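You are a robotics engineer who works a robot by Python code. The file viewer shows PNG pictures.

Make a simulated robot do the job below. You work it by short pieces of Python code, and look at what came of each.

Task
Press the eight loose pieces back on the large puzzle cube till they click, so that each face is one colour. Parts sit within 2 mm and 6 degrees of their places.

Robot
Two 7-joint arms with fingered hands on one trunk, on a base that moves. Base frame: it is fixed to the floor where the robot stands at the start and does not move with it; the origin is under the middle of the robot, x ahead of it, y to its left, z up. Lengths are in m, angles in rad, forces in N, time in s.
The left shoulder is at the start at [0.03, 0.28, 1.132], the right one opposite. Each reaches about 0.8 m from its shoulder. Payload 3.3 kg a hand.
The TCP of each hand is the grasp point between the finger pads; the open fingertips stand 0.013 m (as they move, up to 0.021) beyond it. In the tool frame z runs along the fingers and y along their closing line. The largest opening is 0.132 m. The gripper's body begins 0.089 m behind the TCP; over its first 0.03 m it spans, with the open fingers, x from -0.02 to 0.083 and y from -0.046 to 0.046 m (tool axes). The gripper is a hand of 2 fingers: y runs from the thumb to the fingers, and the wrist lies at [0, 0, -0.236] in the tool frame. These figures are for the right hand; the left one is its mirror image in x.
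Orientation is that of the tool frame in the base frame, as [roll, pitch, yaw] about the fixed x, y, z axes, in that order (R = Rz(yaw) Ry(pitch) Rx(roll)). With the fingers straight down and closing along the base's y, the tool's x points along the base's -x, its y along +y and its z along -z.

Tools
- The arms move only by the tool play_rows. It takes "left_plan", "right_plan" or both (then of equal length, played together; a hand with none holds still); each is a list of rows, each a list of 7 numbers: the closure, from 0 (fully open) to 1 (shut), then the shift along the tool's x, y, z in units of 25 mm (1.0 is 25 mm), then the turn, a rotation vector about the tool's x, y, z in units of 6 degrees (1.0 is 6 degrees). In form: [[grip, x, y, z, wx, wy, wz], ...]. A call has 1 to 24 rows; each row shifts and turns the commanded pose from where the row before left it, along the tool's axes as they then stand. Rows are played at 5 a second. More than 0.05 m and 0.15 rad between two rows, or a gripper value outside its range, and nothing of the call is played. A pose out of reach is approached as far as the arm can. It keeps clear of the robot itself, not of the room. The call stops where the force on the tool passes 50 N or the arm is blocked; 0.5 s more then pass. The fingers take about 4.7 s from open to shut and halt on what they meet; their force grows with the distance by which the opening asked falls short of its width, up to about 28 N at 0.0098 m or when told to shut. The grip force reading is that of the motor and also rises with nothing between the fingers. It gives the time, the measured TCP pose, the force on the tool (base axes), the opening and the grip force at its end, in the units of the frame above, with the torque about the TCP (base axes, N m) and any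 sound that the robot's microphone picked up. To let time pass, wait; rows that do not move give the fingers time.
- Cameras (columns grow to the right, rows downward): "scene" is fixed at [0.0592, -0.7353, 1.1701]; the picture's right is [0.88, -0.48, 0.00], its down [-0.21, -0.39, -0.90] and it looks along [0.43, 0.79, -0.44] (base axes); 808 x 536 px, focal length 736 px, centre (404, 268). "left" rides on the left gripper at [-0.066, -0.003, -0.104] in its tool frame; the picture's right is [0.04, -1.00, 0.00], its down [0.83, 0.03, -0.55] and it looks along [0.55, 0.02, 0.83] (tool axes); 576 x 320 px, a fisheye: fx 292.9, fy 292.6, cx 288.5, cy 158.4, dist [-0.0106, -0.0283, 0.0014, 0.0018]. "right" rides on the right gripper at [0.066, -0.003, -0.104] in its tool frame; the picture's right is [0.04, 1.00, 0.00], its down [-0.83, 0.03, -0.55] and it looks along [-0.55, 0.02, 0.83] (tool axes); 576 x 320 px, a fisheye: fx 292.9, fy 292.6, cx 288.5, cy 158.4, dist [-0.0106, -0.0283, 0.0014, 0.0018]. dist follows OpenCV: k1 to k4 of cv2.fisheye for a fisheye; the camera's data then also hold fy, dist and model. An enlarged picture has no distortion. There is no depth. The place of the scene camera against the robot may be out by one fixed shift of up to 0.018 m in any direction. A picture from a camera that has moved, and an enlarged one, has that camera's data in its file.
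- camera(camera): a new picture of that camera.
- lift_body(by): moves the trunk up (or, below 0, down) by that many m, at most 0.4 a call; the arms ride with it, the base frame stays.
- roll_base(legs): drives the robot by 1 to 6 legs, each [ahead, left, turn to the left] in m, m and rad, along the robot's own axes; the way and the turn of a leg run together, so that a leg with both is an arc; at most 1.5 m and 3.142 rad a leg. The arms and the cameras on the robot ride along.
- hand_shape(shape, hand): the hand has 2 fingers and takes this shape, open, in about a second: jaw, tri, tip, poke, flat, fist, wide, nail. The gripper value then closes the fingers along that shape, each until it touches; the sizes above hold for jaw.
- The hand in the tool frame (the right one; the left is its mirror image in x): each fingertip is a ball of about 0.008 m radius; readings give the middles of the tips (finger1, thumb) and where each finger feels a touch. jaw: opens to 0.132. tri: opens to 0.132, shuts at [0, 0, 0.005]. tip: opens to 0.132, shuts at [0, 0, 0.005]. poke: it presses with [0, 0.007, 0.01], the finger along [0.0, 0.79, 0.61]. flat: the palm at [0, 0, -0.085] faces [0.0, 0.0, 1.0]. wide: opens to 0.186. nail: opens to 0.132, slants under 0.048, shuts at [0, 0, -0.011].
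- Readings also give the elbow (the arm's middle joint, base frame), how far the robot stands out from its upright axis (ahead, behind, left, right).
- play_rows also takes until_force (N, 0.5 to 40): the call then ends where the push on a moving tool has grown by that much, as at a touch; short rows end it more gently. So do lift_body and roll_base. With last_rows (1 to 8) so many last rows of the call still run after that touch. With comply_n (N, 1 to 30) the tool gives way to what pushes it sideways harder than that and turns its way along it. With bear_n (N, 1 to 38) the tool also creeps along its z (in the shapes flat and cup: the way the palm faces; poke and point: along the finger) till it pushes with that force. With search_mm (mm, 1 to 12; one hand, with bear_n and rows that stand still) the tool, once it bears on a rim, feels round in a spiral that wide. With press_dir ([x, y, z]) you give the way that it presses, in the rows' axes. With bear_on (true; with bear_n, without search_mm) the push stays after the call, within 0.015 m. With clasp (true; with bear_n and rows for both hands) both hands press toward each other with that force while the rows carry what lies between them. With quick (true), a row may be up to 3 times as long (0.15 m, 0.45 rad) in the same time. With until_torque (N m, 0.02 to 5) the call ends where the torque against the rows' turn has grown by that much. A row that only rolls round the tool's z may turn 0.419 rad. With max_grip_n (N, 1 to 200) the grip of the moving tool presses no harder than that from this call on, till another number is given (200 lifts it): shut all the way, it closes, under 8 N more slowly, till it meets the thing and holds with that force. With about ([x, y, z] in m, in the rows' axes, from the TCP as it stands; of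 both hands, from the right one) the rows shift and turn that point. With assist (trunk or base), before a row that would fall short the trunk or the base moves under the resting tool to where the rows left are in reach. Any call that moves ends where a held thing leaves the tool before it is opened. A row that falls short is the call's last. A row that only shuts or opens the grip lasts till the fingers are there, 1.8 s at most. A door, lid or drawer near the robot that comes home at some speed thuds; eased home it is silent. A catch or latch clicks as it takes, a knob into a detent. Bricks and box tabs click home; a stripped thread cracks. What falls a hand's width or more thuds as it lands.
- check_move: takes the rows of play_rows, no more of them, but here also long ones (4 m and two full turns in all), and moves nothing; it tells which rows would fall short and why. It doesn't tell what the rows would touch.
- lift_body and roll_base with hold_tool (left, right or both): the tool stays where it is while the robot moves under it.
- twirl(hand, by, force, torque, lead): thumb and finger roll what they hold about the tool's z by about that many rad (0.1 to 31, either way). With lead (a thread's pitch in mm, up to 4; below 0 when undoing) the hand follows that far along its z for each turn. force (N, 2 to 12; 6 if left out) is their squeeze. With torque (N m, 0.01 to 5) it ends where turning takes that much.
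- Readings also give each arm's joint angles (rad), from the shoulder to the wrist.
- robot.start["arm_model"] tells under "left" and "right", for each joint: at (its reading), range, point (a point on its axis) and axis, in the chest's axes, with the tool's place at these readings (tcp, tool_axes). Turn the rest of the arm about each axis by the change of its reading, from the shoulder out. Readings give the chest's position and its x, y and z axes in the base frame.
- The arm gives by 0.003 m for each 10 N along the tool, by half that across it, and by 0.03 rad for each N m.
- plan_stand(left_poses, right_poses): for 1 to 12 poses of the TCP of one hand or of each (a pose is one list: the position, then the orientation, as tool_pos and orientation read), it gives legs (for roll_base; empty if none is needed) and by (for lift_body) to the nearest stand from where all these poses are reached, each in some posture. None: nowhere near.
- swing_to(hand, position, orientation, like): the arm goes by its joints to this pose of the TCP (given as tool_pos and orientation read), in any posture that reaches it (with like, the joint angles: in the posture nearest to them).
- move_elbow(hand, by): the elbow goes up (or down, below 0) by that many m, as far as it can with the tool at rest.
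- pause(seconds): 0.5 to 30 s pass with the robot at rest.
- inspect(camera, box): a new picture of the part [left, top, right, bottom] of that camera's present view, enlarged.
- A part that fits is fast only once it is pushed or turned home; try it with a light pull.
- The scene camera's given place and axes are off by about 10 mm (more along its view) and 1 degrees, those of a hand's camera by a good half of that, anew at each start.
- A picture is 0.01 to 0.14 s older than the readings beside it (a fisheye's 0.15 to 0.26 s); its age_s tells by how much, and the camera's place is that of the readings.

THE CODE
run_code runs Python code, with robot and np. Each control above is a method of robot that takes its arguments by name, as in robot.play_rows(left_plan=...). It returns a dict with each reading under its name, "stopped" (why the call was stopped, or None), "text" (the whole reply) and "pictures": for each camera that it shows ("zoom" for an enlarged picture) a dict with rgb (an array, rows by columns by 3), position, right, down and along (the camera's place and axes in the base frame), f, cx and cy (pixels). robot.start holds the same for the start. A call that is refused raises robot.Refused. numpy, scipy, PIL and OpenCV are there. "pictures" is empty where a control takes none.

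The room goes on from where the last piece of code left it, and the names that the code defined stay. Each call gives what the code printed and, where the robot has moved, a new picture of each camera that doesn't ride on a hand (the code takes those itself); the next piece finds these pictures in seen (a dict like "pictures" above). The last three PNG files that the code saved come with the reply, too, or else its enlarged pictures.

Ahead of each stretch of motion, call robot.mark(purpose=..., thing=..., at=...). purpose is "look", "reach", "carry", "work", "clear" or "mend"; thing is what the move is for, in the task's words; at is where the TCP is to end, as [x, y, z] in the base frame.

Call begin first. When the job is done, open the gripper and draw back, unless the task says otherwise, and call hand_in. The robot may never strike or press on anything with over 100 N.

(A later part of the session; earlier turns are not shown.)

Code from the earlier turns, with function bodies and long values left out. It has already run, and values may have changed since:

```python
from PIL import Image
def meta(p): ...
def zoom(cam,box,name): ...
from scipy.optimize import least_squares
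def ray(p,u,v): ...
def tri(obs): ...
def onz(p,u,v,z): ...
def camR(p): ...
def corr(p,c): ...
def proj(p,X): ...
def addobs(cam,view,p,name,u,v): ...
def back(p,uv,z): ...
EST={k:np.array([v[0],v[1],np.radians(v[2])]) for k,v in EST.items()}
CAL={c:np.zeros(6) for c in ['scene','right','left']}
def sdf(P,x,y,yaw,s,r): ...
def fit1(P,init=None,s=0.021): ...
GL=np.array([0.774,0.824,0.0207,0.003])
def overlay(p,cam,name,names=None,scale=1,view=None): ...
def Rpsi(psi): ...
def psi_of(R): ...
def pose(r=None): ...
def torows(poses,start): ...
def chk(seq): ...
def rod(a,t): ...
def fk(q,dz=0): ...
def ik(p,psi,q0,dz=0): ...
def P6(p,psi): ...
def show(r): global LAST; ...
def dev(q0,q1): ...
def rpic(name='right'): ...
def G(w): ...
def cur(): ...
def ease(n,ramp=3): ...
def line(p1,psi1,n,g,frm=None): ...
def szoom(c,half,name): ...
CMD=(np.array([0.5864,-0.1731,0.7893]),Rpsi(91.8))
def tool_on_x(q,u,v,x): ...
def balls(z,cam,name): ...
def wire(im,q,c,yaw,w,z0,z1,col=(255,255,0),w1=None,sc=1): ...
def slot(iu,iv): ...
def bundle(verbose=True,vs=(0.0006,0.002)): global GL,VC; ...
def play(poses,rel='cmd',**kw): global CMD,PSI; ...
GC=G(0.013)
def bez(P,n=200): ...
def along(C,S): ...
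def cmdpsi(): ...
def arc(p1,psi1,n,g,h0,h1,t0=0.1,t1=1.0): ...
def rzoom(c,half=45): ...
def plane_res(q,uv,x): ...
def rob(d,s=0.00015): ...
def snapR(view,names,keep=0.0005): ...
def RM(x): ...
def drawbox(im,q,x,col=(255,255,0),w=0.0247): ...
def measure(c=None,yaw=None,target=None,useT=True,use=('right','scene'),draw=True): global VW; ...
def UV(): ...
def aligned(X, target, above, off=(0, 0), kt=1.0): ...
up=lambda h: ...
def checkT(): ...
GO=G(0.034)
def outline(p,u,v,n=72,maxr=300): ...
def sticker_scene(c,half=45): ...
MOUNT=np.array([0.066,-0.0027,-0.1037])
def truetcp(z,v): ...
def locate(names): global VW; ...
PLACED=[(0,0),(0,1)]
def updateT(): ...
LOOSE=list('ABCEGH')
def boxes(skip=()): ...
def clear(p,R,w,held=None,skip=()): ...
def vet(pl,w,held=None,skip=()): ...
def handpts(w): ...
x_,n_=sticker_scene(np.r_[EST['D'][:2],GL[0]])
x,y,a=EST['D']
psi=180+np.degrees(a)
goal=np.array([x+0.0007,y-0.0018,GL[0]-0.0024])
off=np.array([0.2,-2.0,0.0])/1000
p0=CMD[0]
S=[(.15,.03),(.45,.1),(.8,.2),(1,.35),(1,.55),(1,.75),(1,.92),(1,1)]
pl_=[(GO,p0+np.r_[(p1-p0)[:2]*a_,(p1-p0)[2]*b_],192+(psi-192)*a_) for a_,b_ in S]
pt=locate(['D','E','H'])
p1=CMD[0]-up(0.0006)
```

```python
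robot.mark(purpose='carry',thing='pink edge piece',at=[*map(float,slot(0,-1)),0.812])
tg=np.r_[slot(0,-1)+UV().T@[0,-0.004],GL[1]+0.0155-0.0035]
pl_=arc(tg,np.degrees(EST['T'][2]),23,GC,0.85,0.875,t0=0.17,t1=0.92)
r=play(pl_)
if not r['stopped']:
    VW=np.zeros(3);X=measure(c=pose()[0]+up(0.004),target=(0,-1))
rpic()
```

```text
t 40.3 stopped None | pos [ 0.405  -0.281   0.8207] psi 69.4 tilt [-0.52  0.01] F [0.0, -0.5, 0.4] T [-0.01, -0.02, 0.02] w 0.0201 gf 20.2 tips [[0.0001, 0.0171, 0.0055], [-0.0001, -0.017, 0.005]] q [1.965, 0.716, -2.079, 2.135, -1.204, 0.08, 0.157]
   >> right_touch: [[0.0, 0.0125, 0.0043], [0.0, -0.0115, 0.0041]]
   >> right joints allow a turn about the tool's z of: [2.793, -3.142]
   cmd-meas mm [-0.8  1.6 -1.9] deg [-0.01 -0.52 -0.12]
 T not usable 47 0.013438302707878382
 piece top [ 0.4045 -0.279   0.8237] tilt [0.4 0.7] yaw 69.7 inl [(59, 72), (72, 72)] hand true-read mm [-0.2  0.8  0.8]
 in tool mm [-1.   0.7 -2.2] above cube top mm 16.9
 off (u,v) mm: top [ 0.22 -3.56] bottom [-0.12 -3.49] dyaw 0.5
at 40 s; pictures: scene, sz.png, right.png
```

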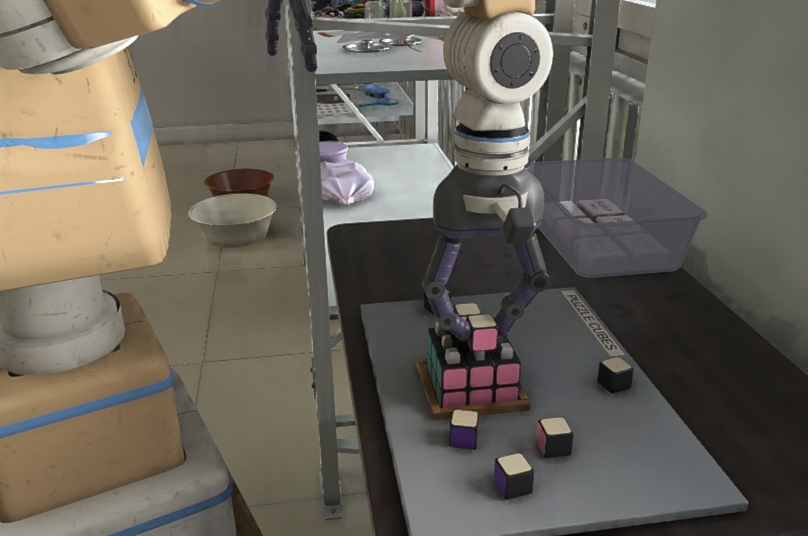

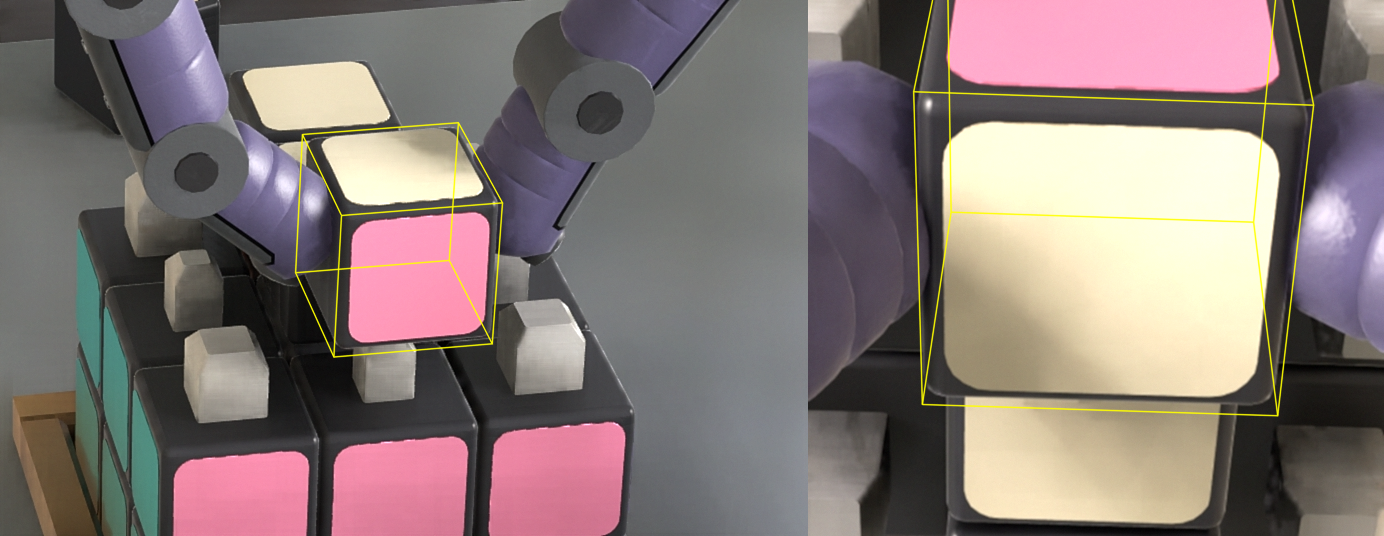

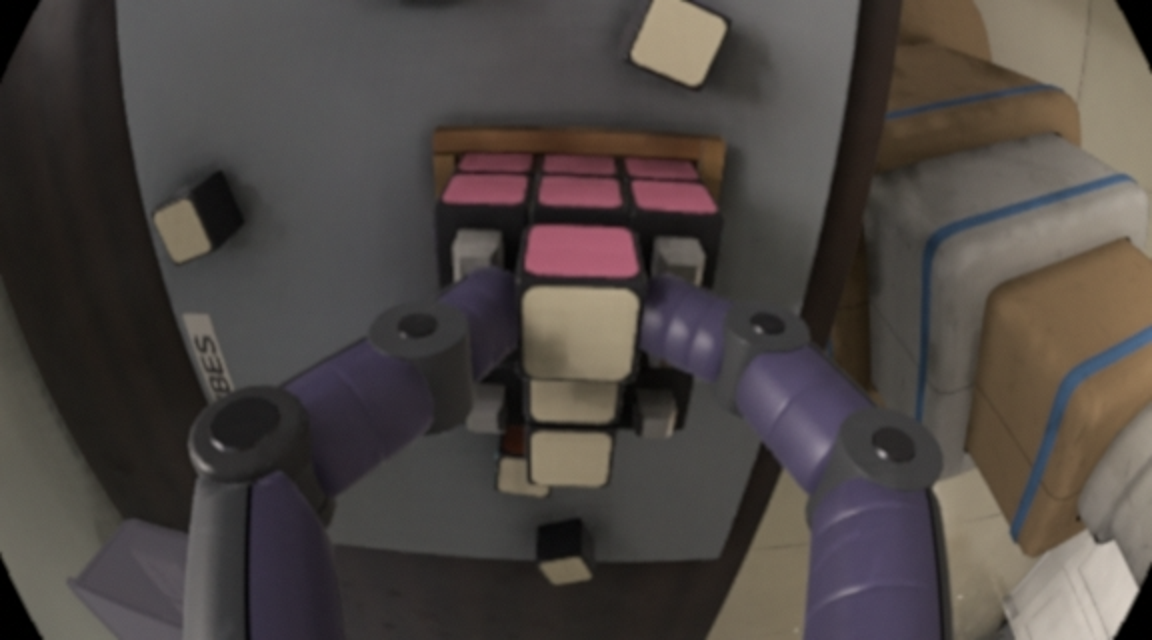

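```python
robot.mark(purpose='work',thing='pink edge piece',at=[*map(float,slot(0,-1)),0.803])
p1,R1=aligned(X,(0,-1),0.0,(0,-0.0002),kt=0.7)
r=play([(GC,p1+up(h),R1) for h in (0.0155,0.0135,0.011,0.008,0.005,0.0025,0.0005,-0.0015,-0.003)],until_force=10)
X=measure(c=pose()[0]+VW+up(0.0025),target=(0,-1),draw=False)
```

```text
t 42.3 stopped None | pos [ 0.4067 -0.2764  0.8042] psi 68.7 tilt [ 0.3  -0.42] F [1.0, 0.4, 9.8] T [0.02, 0.03, 0.04] w 0.0202 gf 20.7 tips [[0.0002, 0.0168, 0.004], [-0.0001, -0.017, 0.005]] q [1.913, 0.695, -2.087, 2.122, -1.183, 0.019, 0.173]
   >> right_touch: [[0.0005, 0.014, 0.0058], [0.0001, -0.0139, 0.0049]]
   >> right joints allow a turn about the tool's z of: [2.793, -3.142]
   cmd-meas mm [-1.6  0.2 -5.4] deg [ 0.12 -0.17  0.02]
 piece top [ 0.4049 -0.2759  0.8074] tilt [ 1.  -0.7] yaw 69.2 inl [(61, 72), (72, 72), (72, 72)] hand true-read mm [-1.7 -0.2  0. ]
 in tool mm [-0.5  0.4 -3.2] above cube top mm 0.6
 off (u,v) mm: top [-0.56 -0.54] bottom [-0.44 -0.02] dyaw -0.0
at 42 s; pictures: scene, sz.png
```

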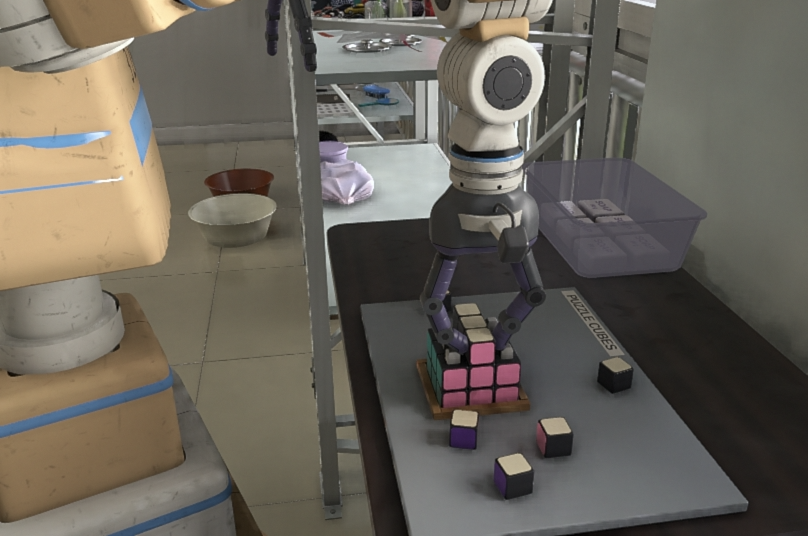

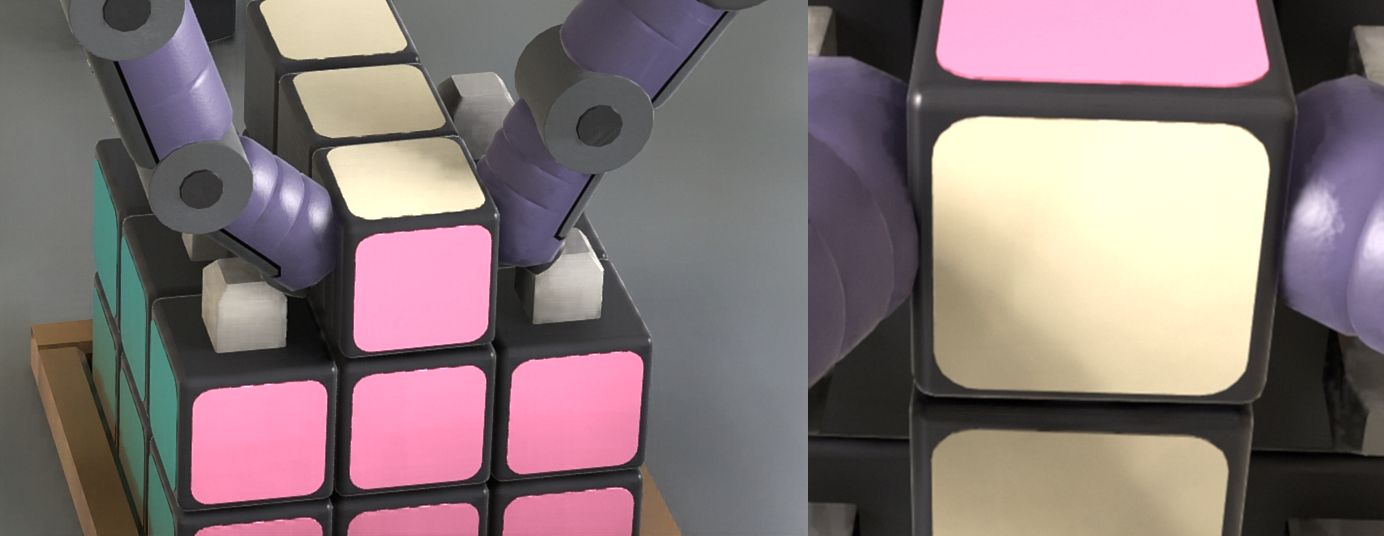

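```python
p1,R1=CMD
r=play([(GC,p1-up(h),R1) for h in (0.001,0.002,0.003)],until_force=9)
X=measure(c=pose()[0]+VW+up(0.003),target=(0,-1),draw=False)
```

```text
t 43.7 stopped stopped in row 3 (right hand): the force on the tool changed by as much as was asked; the commanded pose now lies on the row's line, as far along as the tool got | pos [ 0.4069 -0.2763  0.8041] psi 68.9 tilt [ 0.14 -0.36] F [-0.4, 0.9, 3.0] T [0.01, 0.0, 0.03] w 0.0202 gf 22.1 tips [[0.0, 0.0166, 0.0044], [-0.0001, -0.017, 0.005]] q [1.913, 0.695, -2.084, 2.122, -1.187, 0.021, 0.175]
   >> right_touch: [[-0.0002, 0.0132, 0.0056], [0.0001, -0.014, 0.0049]]
   >> right joints allow a turn about the tool's z of: [2.793, -3.142]
   >> heard: snap
   >> stopped in row 3 (right hand): the force on the tool changed by as much as was asked; the commanded pose now lies on the row's line, as far along as the tool got
   cmd-meas mm [0. 0. 0.] deg [0. 0. 0.]
 piece top [ 0.4052 -0.2758  0.8068] tilt [ 0.7 -0.2] yaw 69.4 inl [(63, 72), (71, 72), (72, 72)] hand true-read mm [-1.6 -0.2  0.1]
 in tool mm [-0.6  0.4 -2.7] above cube top mm 0.1
 off (u,v) mm: top [-0.32 -0.31] bottom [-0.33  0.03] dyaw 0.1
at 44 s; pictures: scene, sz.png
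```

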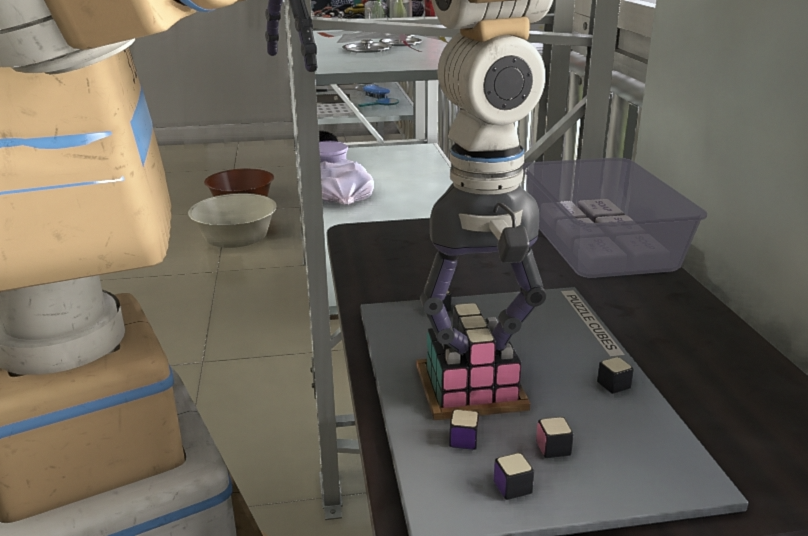

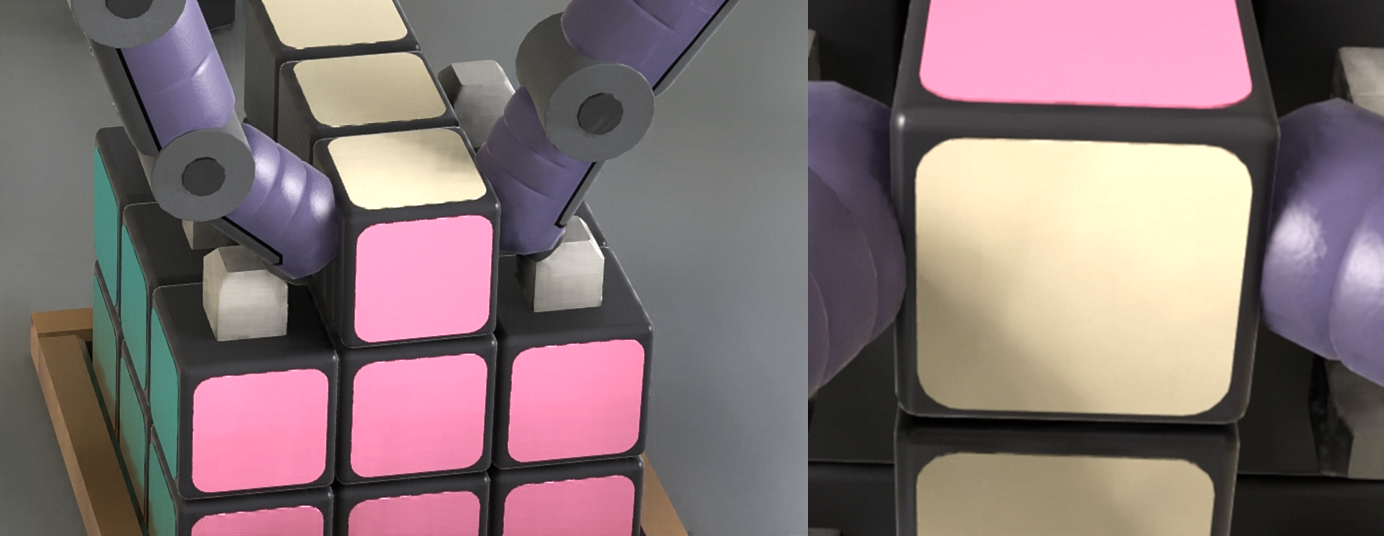

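```python
PLACED.append((0,-1))
p1,R1=CMD
r=play([(GC,p1+up(h),R1) for h in (0.0015,0.0028,0.0028,0.0028)])
X=measure(c=np.r_[slot(0,-1),GL[1]],target=(0,-1),draw=False)
def depart(name,psi,n,label,h0=0.85,h1=0.86,hover=0.026,R1=None,t0=0.15,t1=0.95,off=(0,0,0),go=True):
    x,y,a=EST[name];p0,R0=CMD
    robot.mark(purpose='clear',thing='puzzle cube',at=[*map(float,p0+up(0.005))])
    play([(G(0.028),p0,R0)])
    robot.mark(purpose='reach',thing=label,at=[float(x),float(y),float(GL[0]-0.0015)])
    pl=arc(np.array([x,y,GL[0]+hover])+off,psi,n,GO,h0,h1,t0=t0,t1=t1)
    pl=[(G(0.028) if p[2]<p0[2]+0.006 and i<3 else g,p,a) for i,(g,p,a) in enumerate(pl)]
    vet(pl,0.034)
    return play(pl) if go else pl
```

```text
t 44.6 stopped None | pos [ 0.4051 -0.276   0.8069] psi 68.9 tilt [ 0.14 -0.36] F [-0.2, 0.1, 0.0] T [-0.01, 0.0, -0.02] w 0.0199 gf 20.8 tips [[0.0, 0.0166, 0.0044], [-0.0001, -0.017, 0.005]] q [1.918, 0.698, -2.082, 2.129, -1.19, 0.024, 0.176]
   >> right_mean force: [0.92, 0.79, -0.23]
   >> right_touch: [[0.0003, 0.0131, 0.0054], [0.0, -0.0116, 0.0038]]
   >> right joints allow a turn about the tool's z of: [2.793, -3.142]
   >> heard: pop
   cmd-meas mm [ 1.8 -0.3  0. ] deg [0. 0. 0.]
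 piece top [ 0.4048 -0.2762  0.809 ] tilt [ 1.3 -1. ] yaw 69.1 inl [(62, 72), (51, 72), (72, 72)] hand true-read mm [0.2 0.1 0.5]
 in tool mm [ 0.4  0.3 -1.7] above cube top mm 2.3
 off (u,v) mm: top [-0.49 -0.81] bottom [-0.3  -0.11] dyaw -0.1
at 45 s; pictures: scene, sz.png
```

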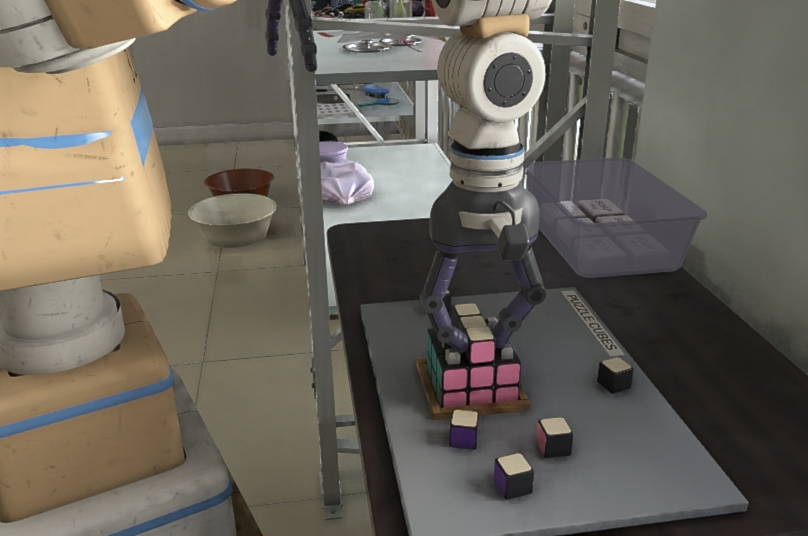

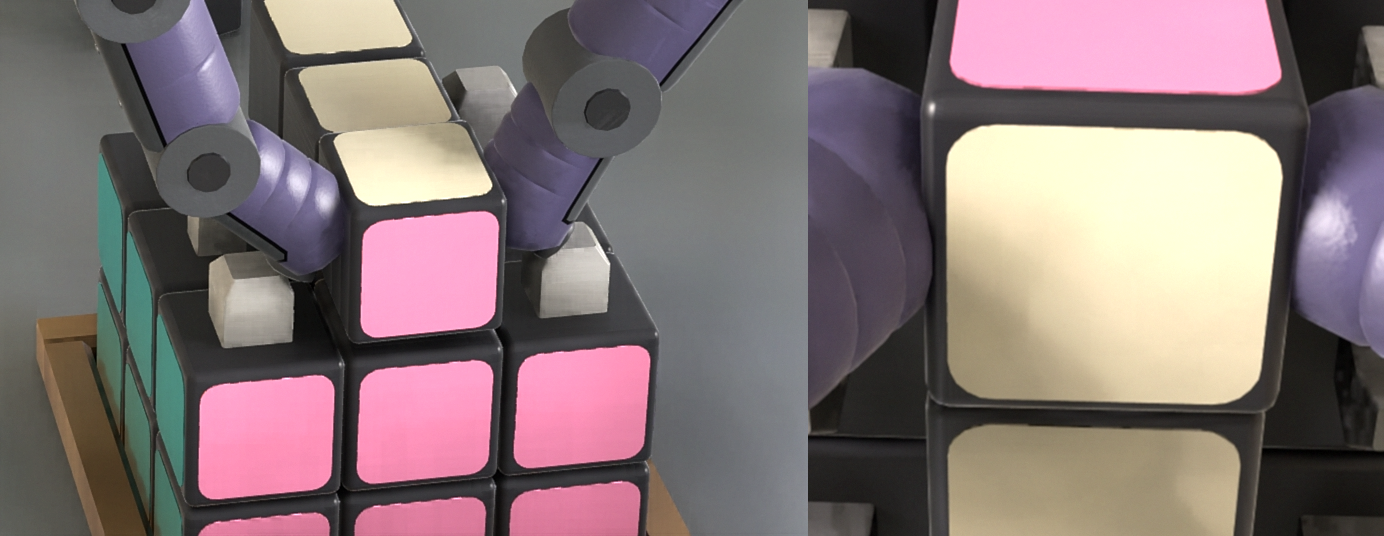

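```python
PLACED.remove((0,-1))
robot.mark(purpose='mend',thing='pink edge piece',at=[*map(float,slot(0,-1)),0.806])
p1,R1=aligned(X,(0,-1),0.0,(0,-0.0002),kt=0.5)
r=play([(GC,p1+up(h),R1) for h in (0.006,0.011,0.0135,0.0135,0.011,0.008,0.005,0.0035)],until_force=4)
X=measure(c=pose()[0]+VW+up(0.002),target=(0,-1),draw=False)
if not r['stopped']:
    play([(G(0.028),CMD[0],CMD[1])])
    X=measure(c=np.r_[slot(0,-1),GL[1]+0.002],target=(0,-1),draw=False)
```

```text
t 46.5 stopped None | pos [ 0.4073 -0.2762  0.8076] psi 68.8 tilt [-0.07 -0.9 ] F [-0.9, 0.0, -0.2] T [0.0, 0.05, -0.02] w 0.0201 gf 20.9 tips [[0.0, 0.0166, 0.0044], [-0.0001, -0.017, 0.005]] q [1.92, 0.686, -2.073, 2.119, -1.204, 0.04, 0.182]
   >> right_touch: [[0.0003, 0.0131, 0.0053], [-0.0002, -0.0114, 0.0035]]
   >> right joints allow a turn about the tool's z of: [2.793, -3.142]
   cmd-meas mm [0.3 0.3 0.5] deg [-0.14  0.28  0.22]
 T not usable 58 0.01935578705080611
 piece top [ 0.4065 -0.2741  0.8111] tilt [-0.4  0. ] yaw 69.3 inl [(62, 72), (54, 72)] hand true-read mm [-0.3  1.2  0.7]
 in tool mm [-0.7  0.8 -2.7] above cube top mm 4.3
 off (u,v) mm: top [0.27 1.78] bottom [0.32 1.63] dyaw 0.1
t 47.6 stopped None | pos [ 0.4073 -0.2762  0.8075] psi 68.8 tilt [-0.07 -0.9 ] F [0.3, -0.4, -0.8] T [-0.03, 0.0, 0.01] w 0.028 gf 0.0 tips [[0.0001, 0.0211, 0.0054], [-0.0005, -0.0218, 0.0046]] q [1.92, 0.686, -2.073, 2.119, -1.204, 0.038, 0.182]
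   >> right_mean force: [-0.41, -0.09, 0.18]
   >> right joints allow a turn about the tool's z of: [2.793, -3.142]
   cmd-meas mm [0.3 0.3 0.6] deg [-0.14  0.28  0.22]
 piece top [ 0.4059 -0.2756  0.8076] tilt [0.6 0.4] yaw 68.9 inl [(64, 72), (72, 72), (72, 72)] hand true-read mm [-0.9  0.3  1. ]
 in tool mm [-0.1  0.6  0.8] above cube top mm 0.9
 off (u,v) mm: top [0.25 0.12] bottom [0.   0.31] dyaw -0.3
at 48 s; pictures: scene, sz.png
```

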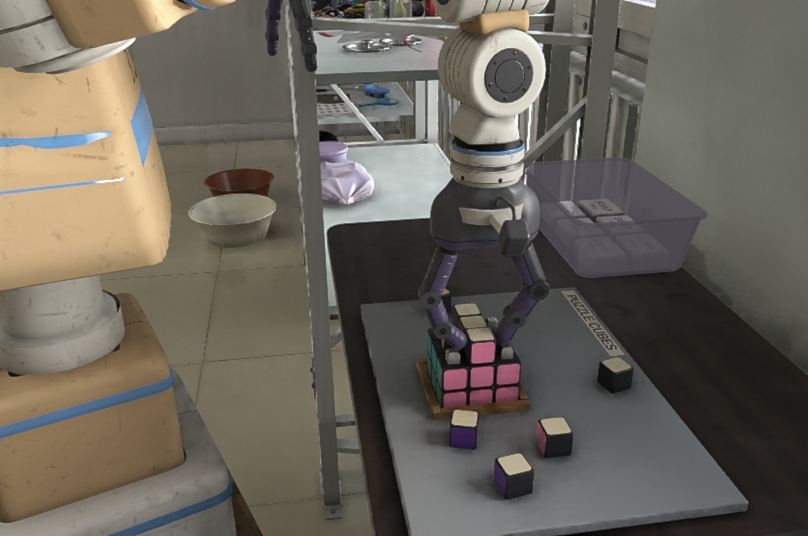

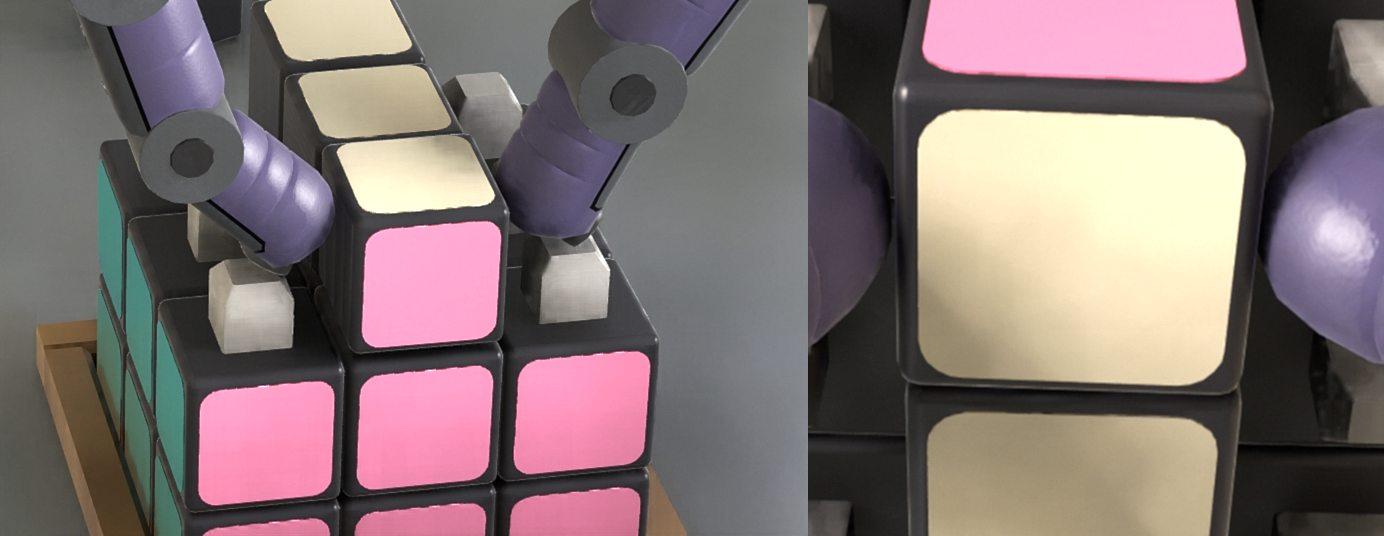

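```python
robot.mark(purpose='work',thing='pink edge piece',at=[*map(float,slot(0,-1)),0.806])
p1,R1=CMD
r=play([(GC,p1,R1)]+[(GC,p1-up(h),R1) for h in (0.0015,0.003,0.0042)])
X=measure(c=np.r_[slot(0,-1),GL[1]],target=(0,-1),draw=False)
```

```text
t 49.0 stopped None | pos [ 0.4078 -0.2752  0.8042] psi 68.8 tilt [-0.07 -0.9 ] F [-1.3, -1.4, 5.3] T [-0.03, 0.02, 0.03] w 0.0235 gf 27.8 tips [[-0.0002, 0.0167, 0.0037], [-0.0003, -0.0166, 0.0033]] q [1.909, 0.684, -2.075, 2.112, -1.199, 0.03, 0.176]
   >> right_touch: [[0.0007, 0.0133, 0.0044], [0.0003, -0.0115, 0.0022]]
   >> right joints allow a turn about the tool's z of: [2.793, -3.142]
   >> heard: snap
   cmd-meas mm [-0.2 -0.7 -0.3] deg [-0.14  0.28  0.22]
 piece top [ 0.4058 -0.2757  0.8065] tilt [0.5 0.6] yaw 69.4 inl [(58, 72), (65, 72), (72, 72)] hand true-read mm [-1.2  1.   1.5]
 in tool mm [ 1.7  0.3 -0.7] above cube top mm -0.3
 off (u,v) mm: top [0.22 0.02] bottom [-0.08  0.13] dyaw 0.2
at 49 s; pictures: scene, sz.png
```

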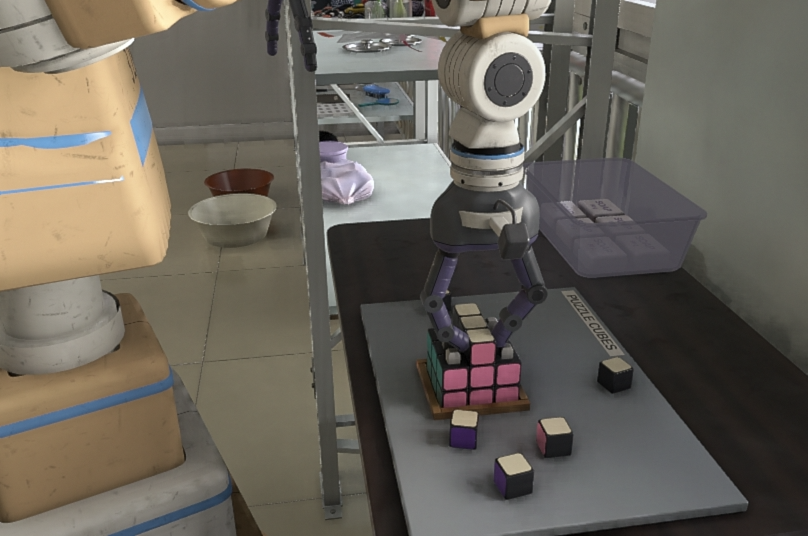

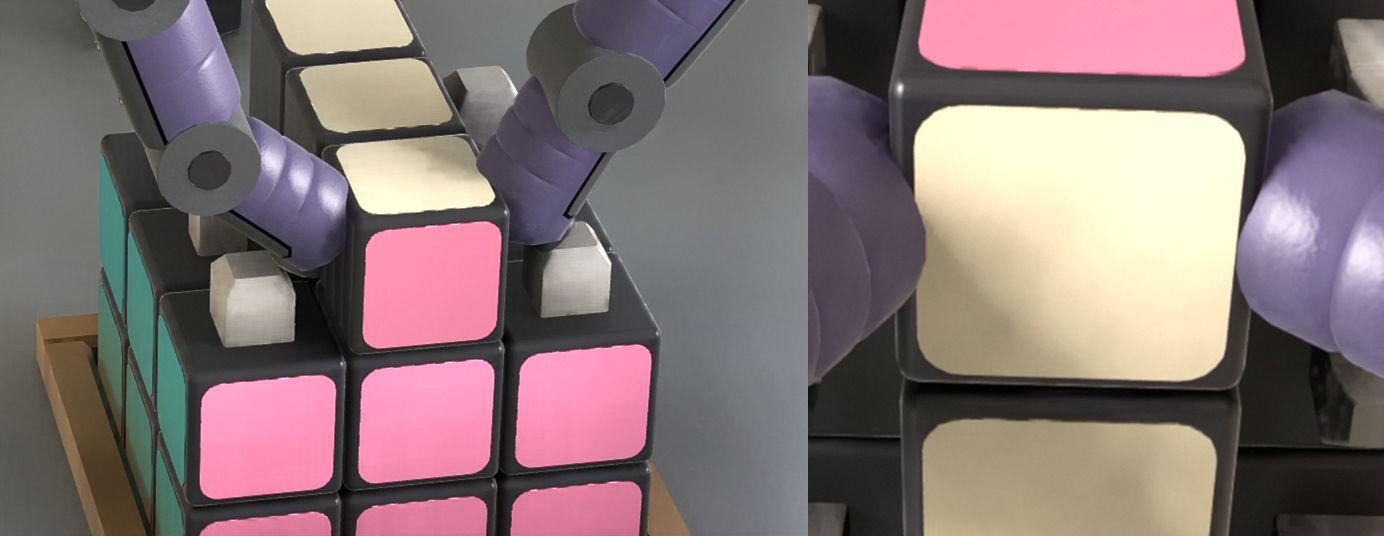

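```python
p1,R1=CMD
r=play([(GC,p1+up(h),R1) for h in (0.002,0.0035,0.0042,0.0042,0.0042,0.0042)])
X=measure(c=np.r_[slot(0,-1),GL[1]],target=(0,-1),draw=False)
```

```text
t 50.2 stopped None | pos [ 0.4062 -0.2759  0.8067] psi 68.8 tilt [-0.07 -0.9 ] F [0.5, -0.1, 0.3] T [0.02, -0.01, 0.02] w 0.0234 gf 27.7 tips [[-0.0002, 0.0167, 0.0037], [-0.0003, -0.0166, 0.0033]] q [1.915, 0.688, -2.073, 2.115, -1.203, 0.035, 0.176]
   >> right_mean force: [0.16, 0.94, -0.13]
   >> right_touch: [[-0.0005, 0.0128, 0.0029], [-0.0001, -0.0121, 0.0031]]
   >> right joints allow a turn about the tool's z of: [2.793, -3.142]
   cmd-meas mm [ 1.4 -0.   1.4] deg [-0.14  0.28  0.22]
 piece top [ 0.4056 -0.2766  0.8078] tilt [0.8 1. ] yaw 69.9 inl [(49, 72), (63, 72), (72, 72)] hand true-read mm [-1.7 -0.  -0.8]
 in tool mm [ 0.2 -1.3 -1.9] above cube top mm 1.0
 off (u,v) mm: top [ 0.4  -0.85] bottom [-0.14 -0.71] dyaw 0.6
at 50 s; pictures: scene, sz.png
```

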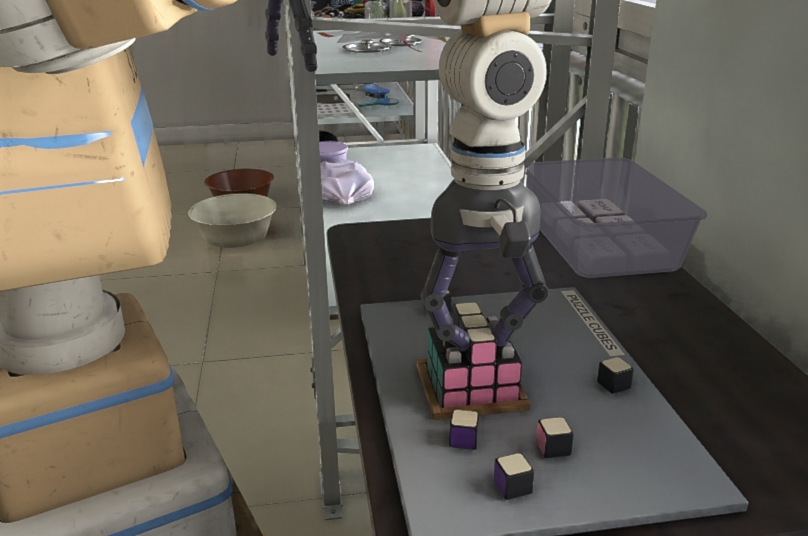

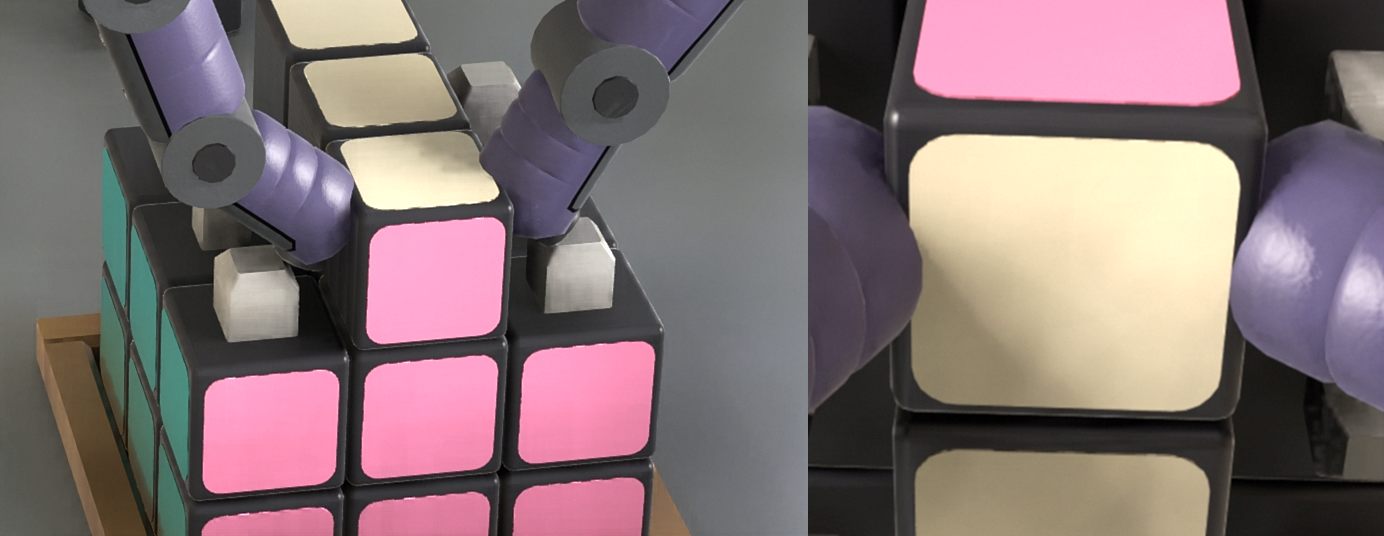

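```python
PLACED.append((0,-1))
r=depart('C',69.4,11,'pink-teal corner piece',h0=0.835,h1=0.835)
updateT()
pt=locate(list('CBAE'))
rpic();szoom(np.r_[slot(0,0),0.79],50,'sz')
```

```text
t 51.0 stopped None | pos [ 0.4066 -0.2761  0.8076] psi 68.8 tilt [-0.07 -0.9 ] F [-0.4, -0.4, -1.0] T [0.02, -0.03, 0.01] w 0.0279 gf 0.0 tips [[0.0003, 0.0206, 0.0047], [-0.0002, -0.0195, 0.0022]] q [1.916, 0.686, -2.072, 2.117, -1.204, 0.037, 0.178]
   >> right_mean force: [0.23, 0.54, -0.8]
   >> right_touch: [[-0.0003, 0.0132, 0.0054], [-0.0001, -0.0124, 0.0038]]
   >> right joints allow a turn about the tool's z of: [2.793, -3.142]
   cmd-meas mm [1.  0.2 0.5] deg [-0.14  0.28  0.22]
[(2, 'p(0, -1)'), (5, 'p(0, -1)'), (10, 'p(0, -1)'), (13, 'p(0, -1)'), (20, 'p(0, -1)'), (30, 'p(0, -1)'), (40, 'p(0, -1)'), (36, 'C'), (26, 'C'), (19, 'C'), (16, 'C')]
 max step 16.027919896758032 mm 1.0889973300507472 deg
t 53.5 stopped None | pos [ 0.4244 -0.3646  0.7831] psi 69.4 tilt [0.38 0.1 ] F [-0.4, -0.5, 0.2] T [-0.01, 0.04, -0.01] w 0.0342 gf 0.1 tips [[-0.0001, 0.025, 0.0063], [-0.0003, -0.025, 0.0038]] q [1.915, 0.925, -2.187, 1.958, -1.15, 0.019, -0.227]
   >> right joints allow a turn about the tool's z of: [3.316, -2.793]
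   cmd-meas mm [-0.  -0.9 -0.2] deg [-0.1   0.38  0.04]
 cube moved mm [ 0.17 -0.43] deg 0.23 n 3 res 0.9
 located by ['C', 'A'] true [ 0.4225 -0.3659  0.7835] true-read [-1.9 -1.3  0.4] true-cmd [-1.9 -0.4  0.7]
at 54 s; pictures: scene, tmp.png, right.png, sz.png
```

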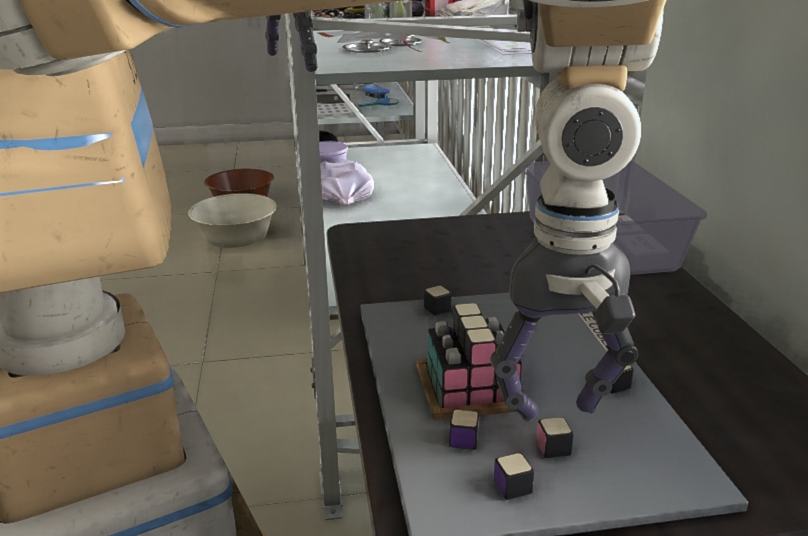

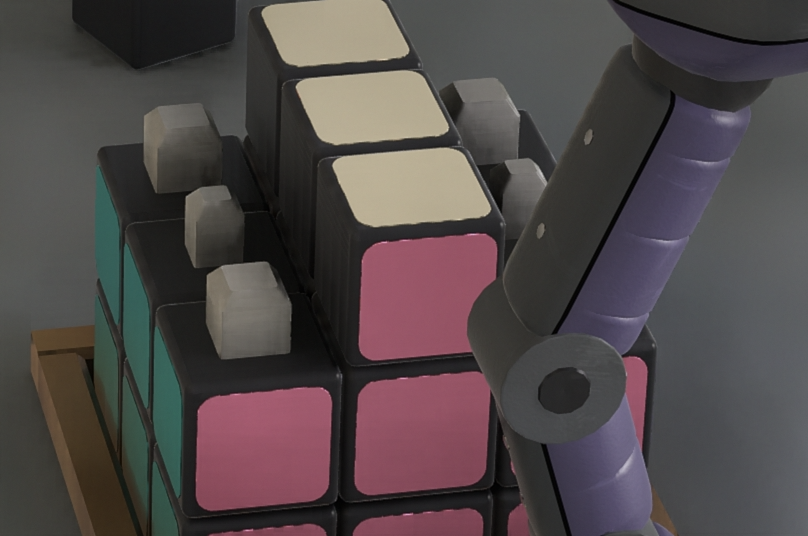

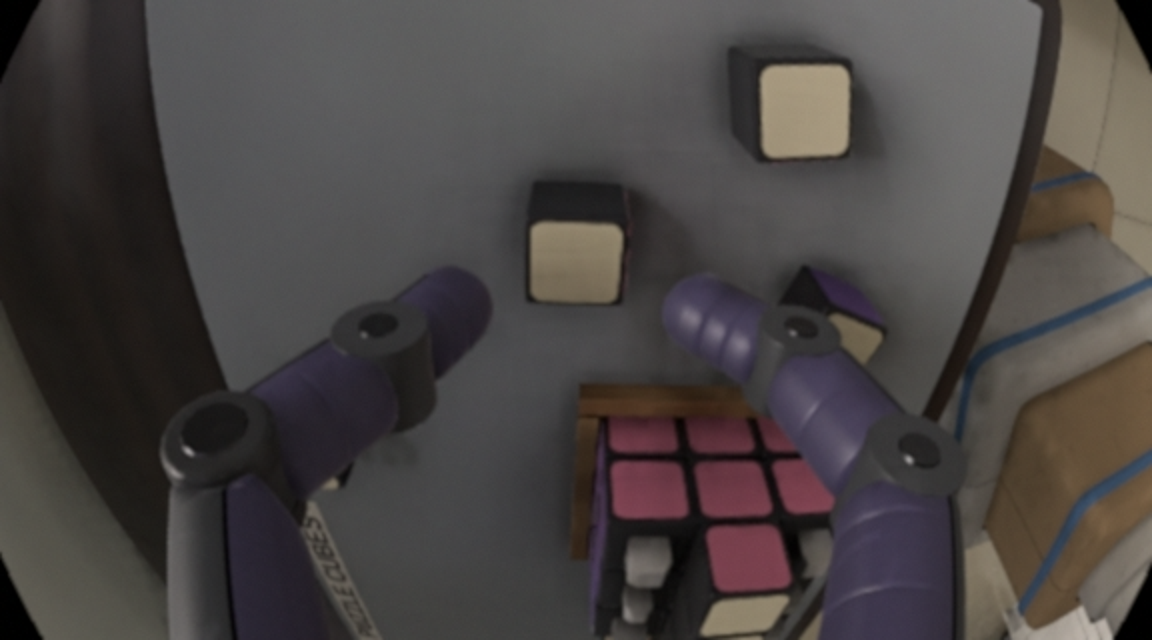

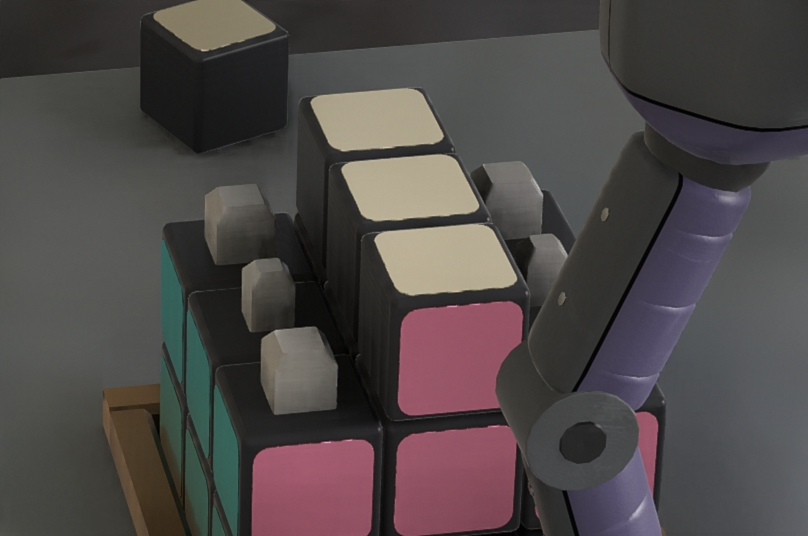

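```python
def pick(name,others,pt,depth=0.0015,offxy=(0,0)):
    x,y,a=EST[name];goal=np.array([x+offxy[0],y+offxy[1],GL[0]-depth]);d=goal-pt;p0,R0=CMD
    S=[(.4,.12),(.85,.36),(1,.64),(1,.88),(1,1)]
    pl=[(GO,p0+np.r_[d[:2]*a_,d[2]*b_],R0) for a_,b_ in S];vet(pl,0.034,skip=(name,))
    r=play(pl)
    pt=locate([name]+others);e=goal-pt;print(' left to go mm',np.round(e*1000,1))
    if np.abs(e).max()>0.003: return None
    p1=CMD[0]+e*(np.abs(e)>0.0004)
    r=play([(G(0.030),p1,R0),(GC,p1,R0)]);LOOSE.remove(name)
    return measure(c=[x,y,GL[0]],yaw=a,useT=False,draw=False)
X=pick('C',['A','B','E'],pt)
```

```text
[(28, 'A'), (26, 'A'), (22, 'A'), (18, 'A'), (18, 'A')]
 max step 7.895502292050866 mm 0.0 deg
t 54.8 stopped None | pos [ 0.4242 -0.3656  0.7535] psi 69.4 tilt [0.38 0.1 ] F [0.0, 0.3, 1.4] T [0.02, 0.01, 0.0] w 0.0342 gf 0.0 tips [[-0.0001, 0.025, 0.0063], [-0.0003, -0.025, 0.0038]] q [1.789, 0.923, -2.136, 1.904, -1.126, -0.047, -0.267]
   >> right joints allow a turn about the tool's z of: [3.316, -2.793]
   cmd-meas mm [2.1 0.5 1.2] deg [-0.1   0.38  0.04]
 located by ['C', 'A'] true [ 0.423  -0.3658  0.7545] true-read [-1.2 -0.2  1. ] true-cmd [-3.3 -0.7 -0.2]
 left to go mm [1.4 0.4 0.9]
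t 55.9 stopped None | pos [ 0.4253 -0.3662  0.754 ] psi 69.4 tilt [0.38 0.1 ] F [0.0, 0.8, 0.8] T [0.02, -0.04, 0.02] w 0.0252 gf 28.0 tips [[0.0003, 0.0157, 0.0029], [0.0004, -0.0179, 0.0028]] q [1.789, 0.918, -2.135, 1.894, -1.126, -0.04, -0.272]
   >> right_touch: [[0.0, 0.0111, 0.003], [-0.0002, -0.0127, 0.0026]]
   >> right joints allow a turn about the tool's z of: [3.316, -2.793]
   cmd-meas mm [2.3 1.1 1.5] deg [-0.1   0.38  0.04]
 piece top [ 0.4284 -0.3651  0.7577] tilt [0.5 2.1] yaw 69.7 inl [(68, 72), (72, 72)] hand true-read mm [-0.8  0.6 -0.4]
 in tool mm [-1.8 -3.6 -4.1] above cube top mm -49.0
at 56 s; pictures: scene, sz.png
```

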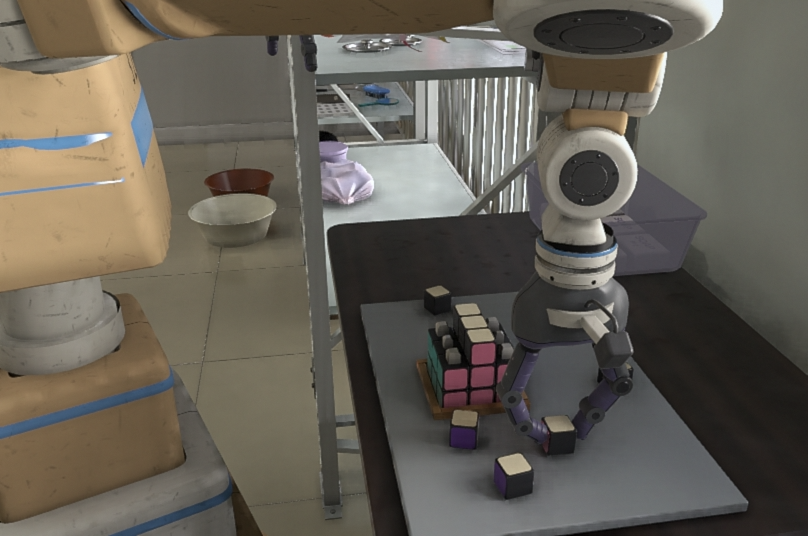

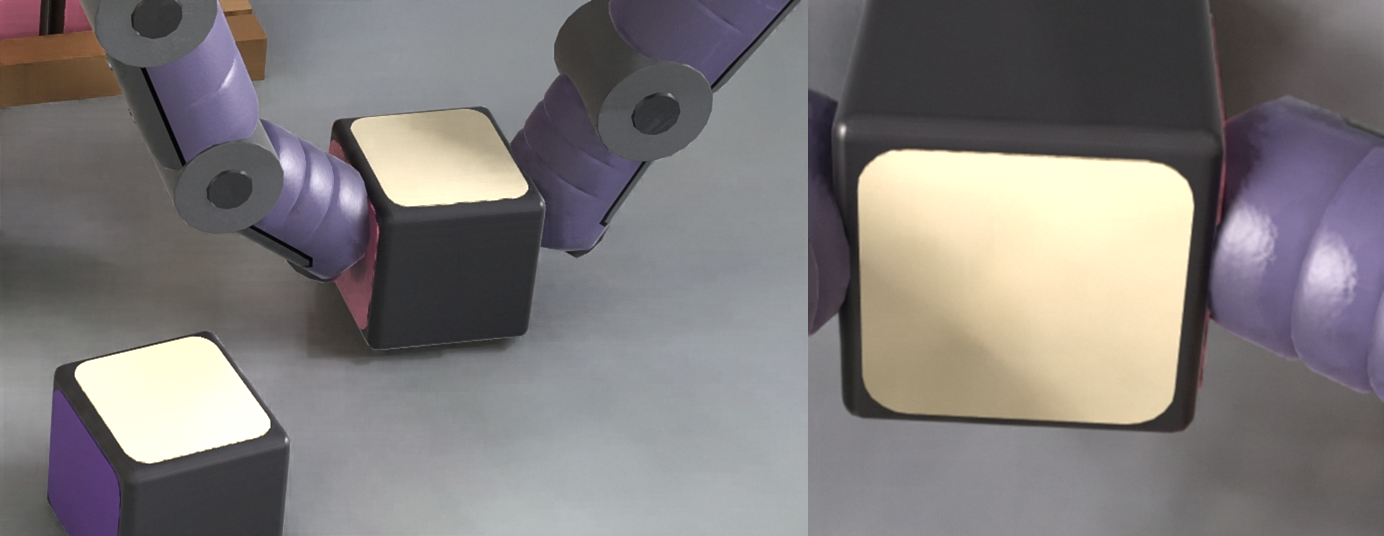

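```python
robot.mark(purpose='carry',thing='pink-teal corner piece',at=[*map(float,slot(-1,-1)),0.812])
def inhand(guess=(0,0,-0.002),save=False):
    # sticker pose in the tool frame, from the hand camera alone
    p,R=pose();z=robot.inspect(camera='right',box=[235,105,345,215])['pictures']['zoom'];q=corr(z,CAL['right']);pc=z['position']-R.apply(MOUNT)
    c=pc+R.apply(guess);o=outline(z,*proj(q,c)[0]);x=np.r_[c,0,0,np.radians(psi_of(R))]
    for SC in (0.001,0.00015): x=least_squares(lambda x:np.r_[rob(plane_res(q,o,x),SC),x[3:5]/0.1],x,x_scale=[.001]*3+[.05]*3).x
    t=R.inv().apply(x[:3]-pc);print(' in hand mm',np.round(t*1000,1),'tilt(tool x,y)',np.round(np.degrees(R.inv().apply([x[3],x[4],0]))[:2],1),'yaw %.1f'%((np.degrees(x[5])-psi_of(R)+45)%90-45),(np.abs(plane_res(q,o,x))<.0003).sum())
    if save: Image.fromarray(z['rgb']).save('ih.png')
    return t
t=inhand((0,-0.003,-0.003))
p1,R1=CMD
r=play([(GC,p1+up(h),R1) for h in (0.003,0.008,0.012)])
t=inhand(t,True)
```

```text
in hand mm [-1.8 -2.1 -3.7] tilt(tool x,y) [-2.2  0.2] yaw 0.6 71
t 56.8 stopped None | pos [ 0.4245 -0.3645  0.7668] psi 69.4 tilt [0.49 0.06] F [-0.7, -0.2, -0.3] T [-0.02, -0.01, -0.01] w 0.0248 gf 28.0 tips [[0.0003, 0.0157, 0.0029], [0.0004, -0.0179, 0.0028]] q [1.822, 0.932, -2.124, 1.92, -1.157, -0.024, -0.26]
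   >> right_touch: [[0.0003, 0.0119, 0.0026], [-0.0004, -0.0124, 0.0037]]
   >> right joints allow a turn about the tool's z of: [3.316, -2.793]
   cmd-meas mm [ 3.1 -0.6  0.7] deg [-0.06  0.49 -0.02]
 in hand mm [-1.9 -1.5 -3.8] tilt(tool x,y) [-1.1  0. ] yaw 0.3 72
at 57 s; pictures: scene, ih.png
```

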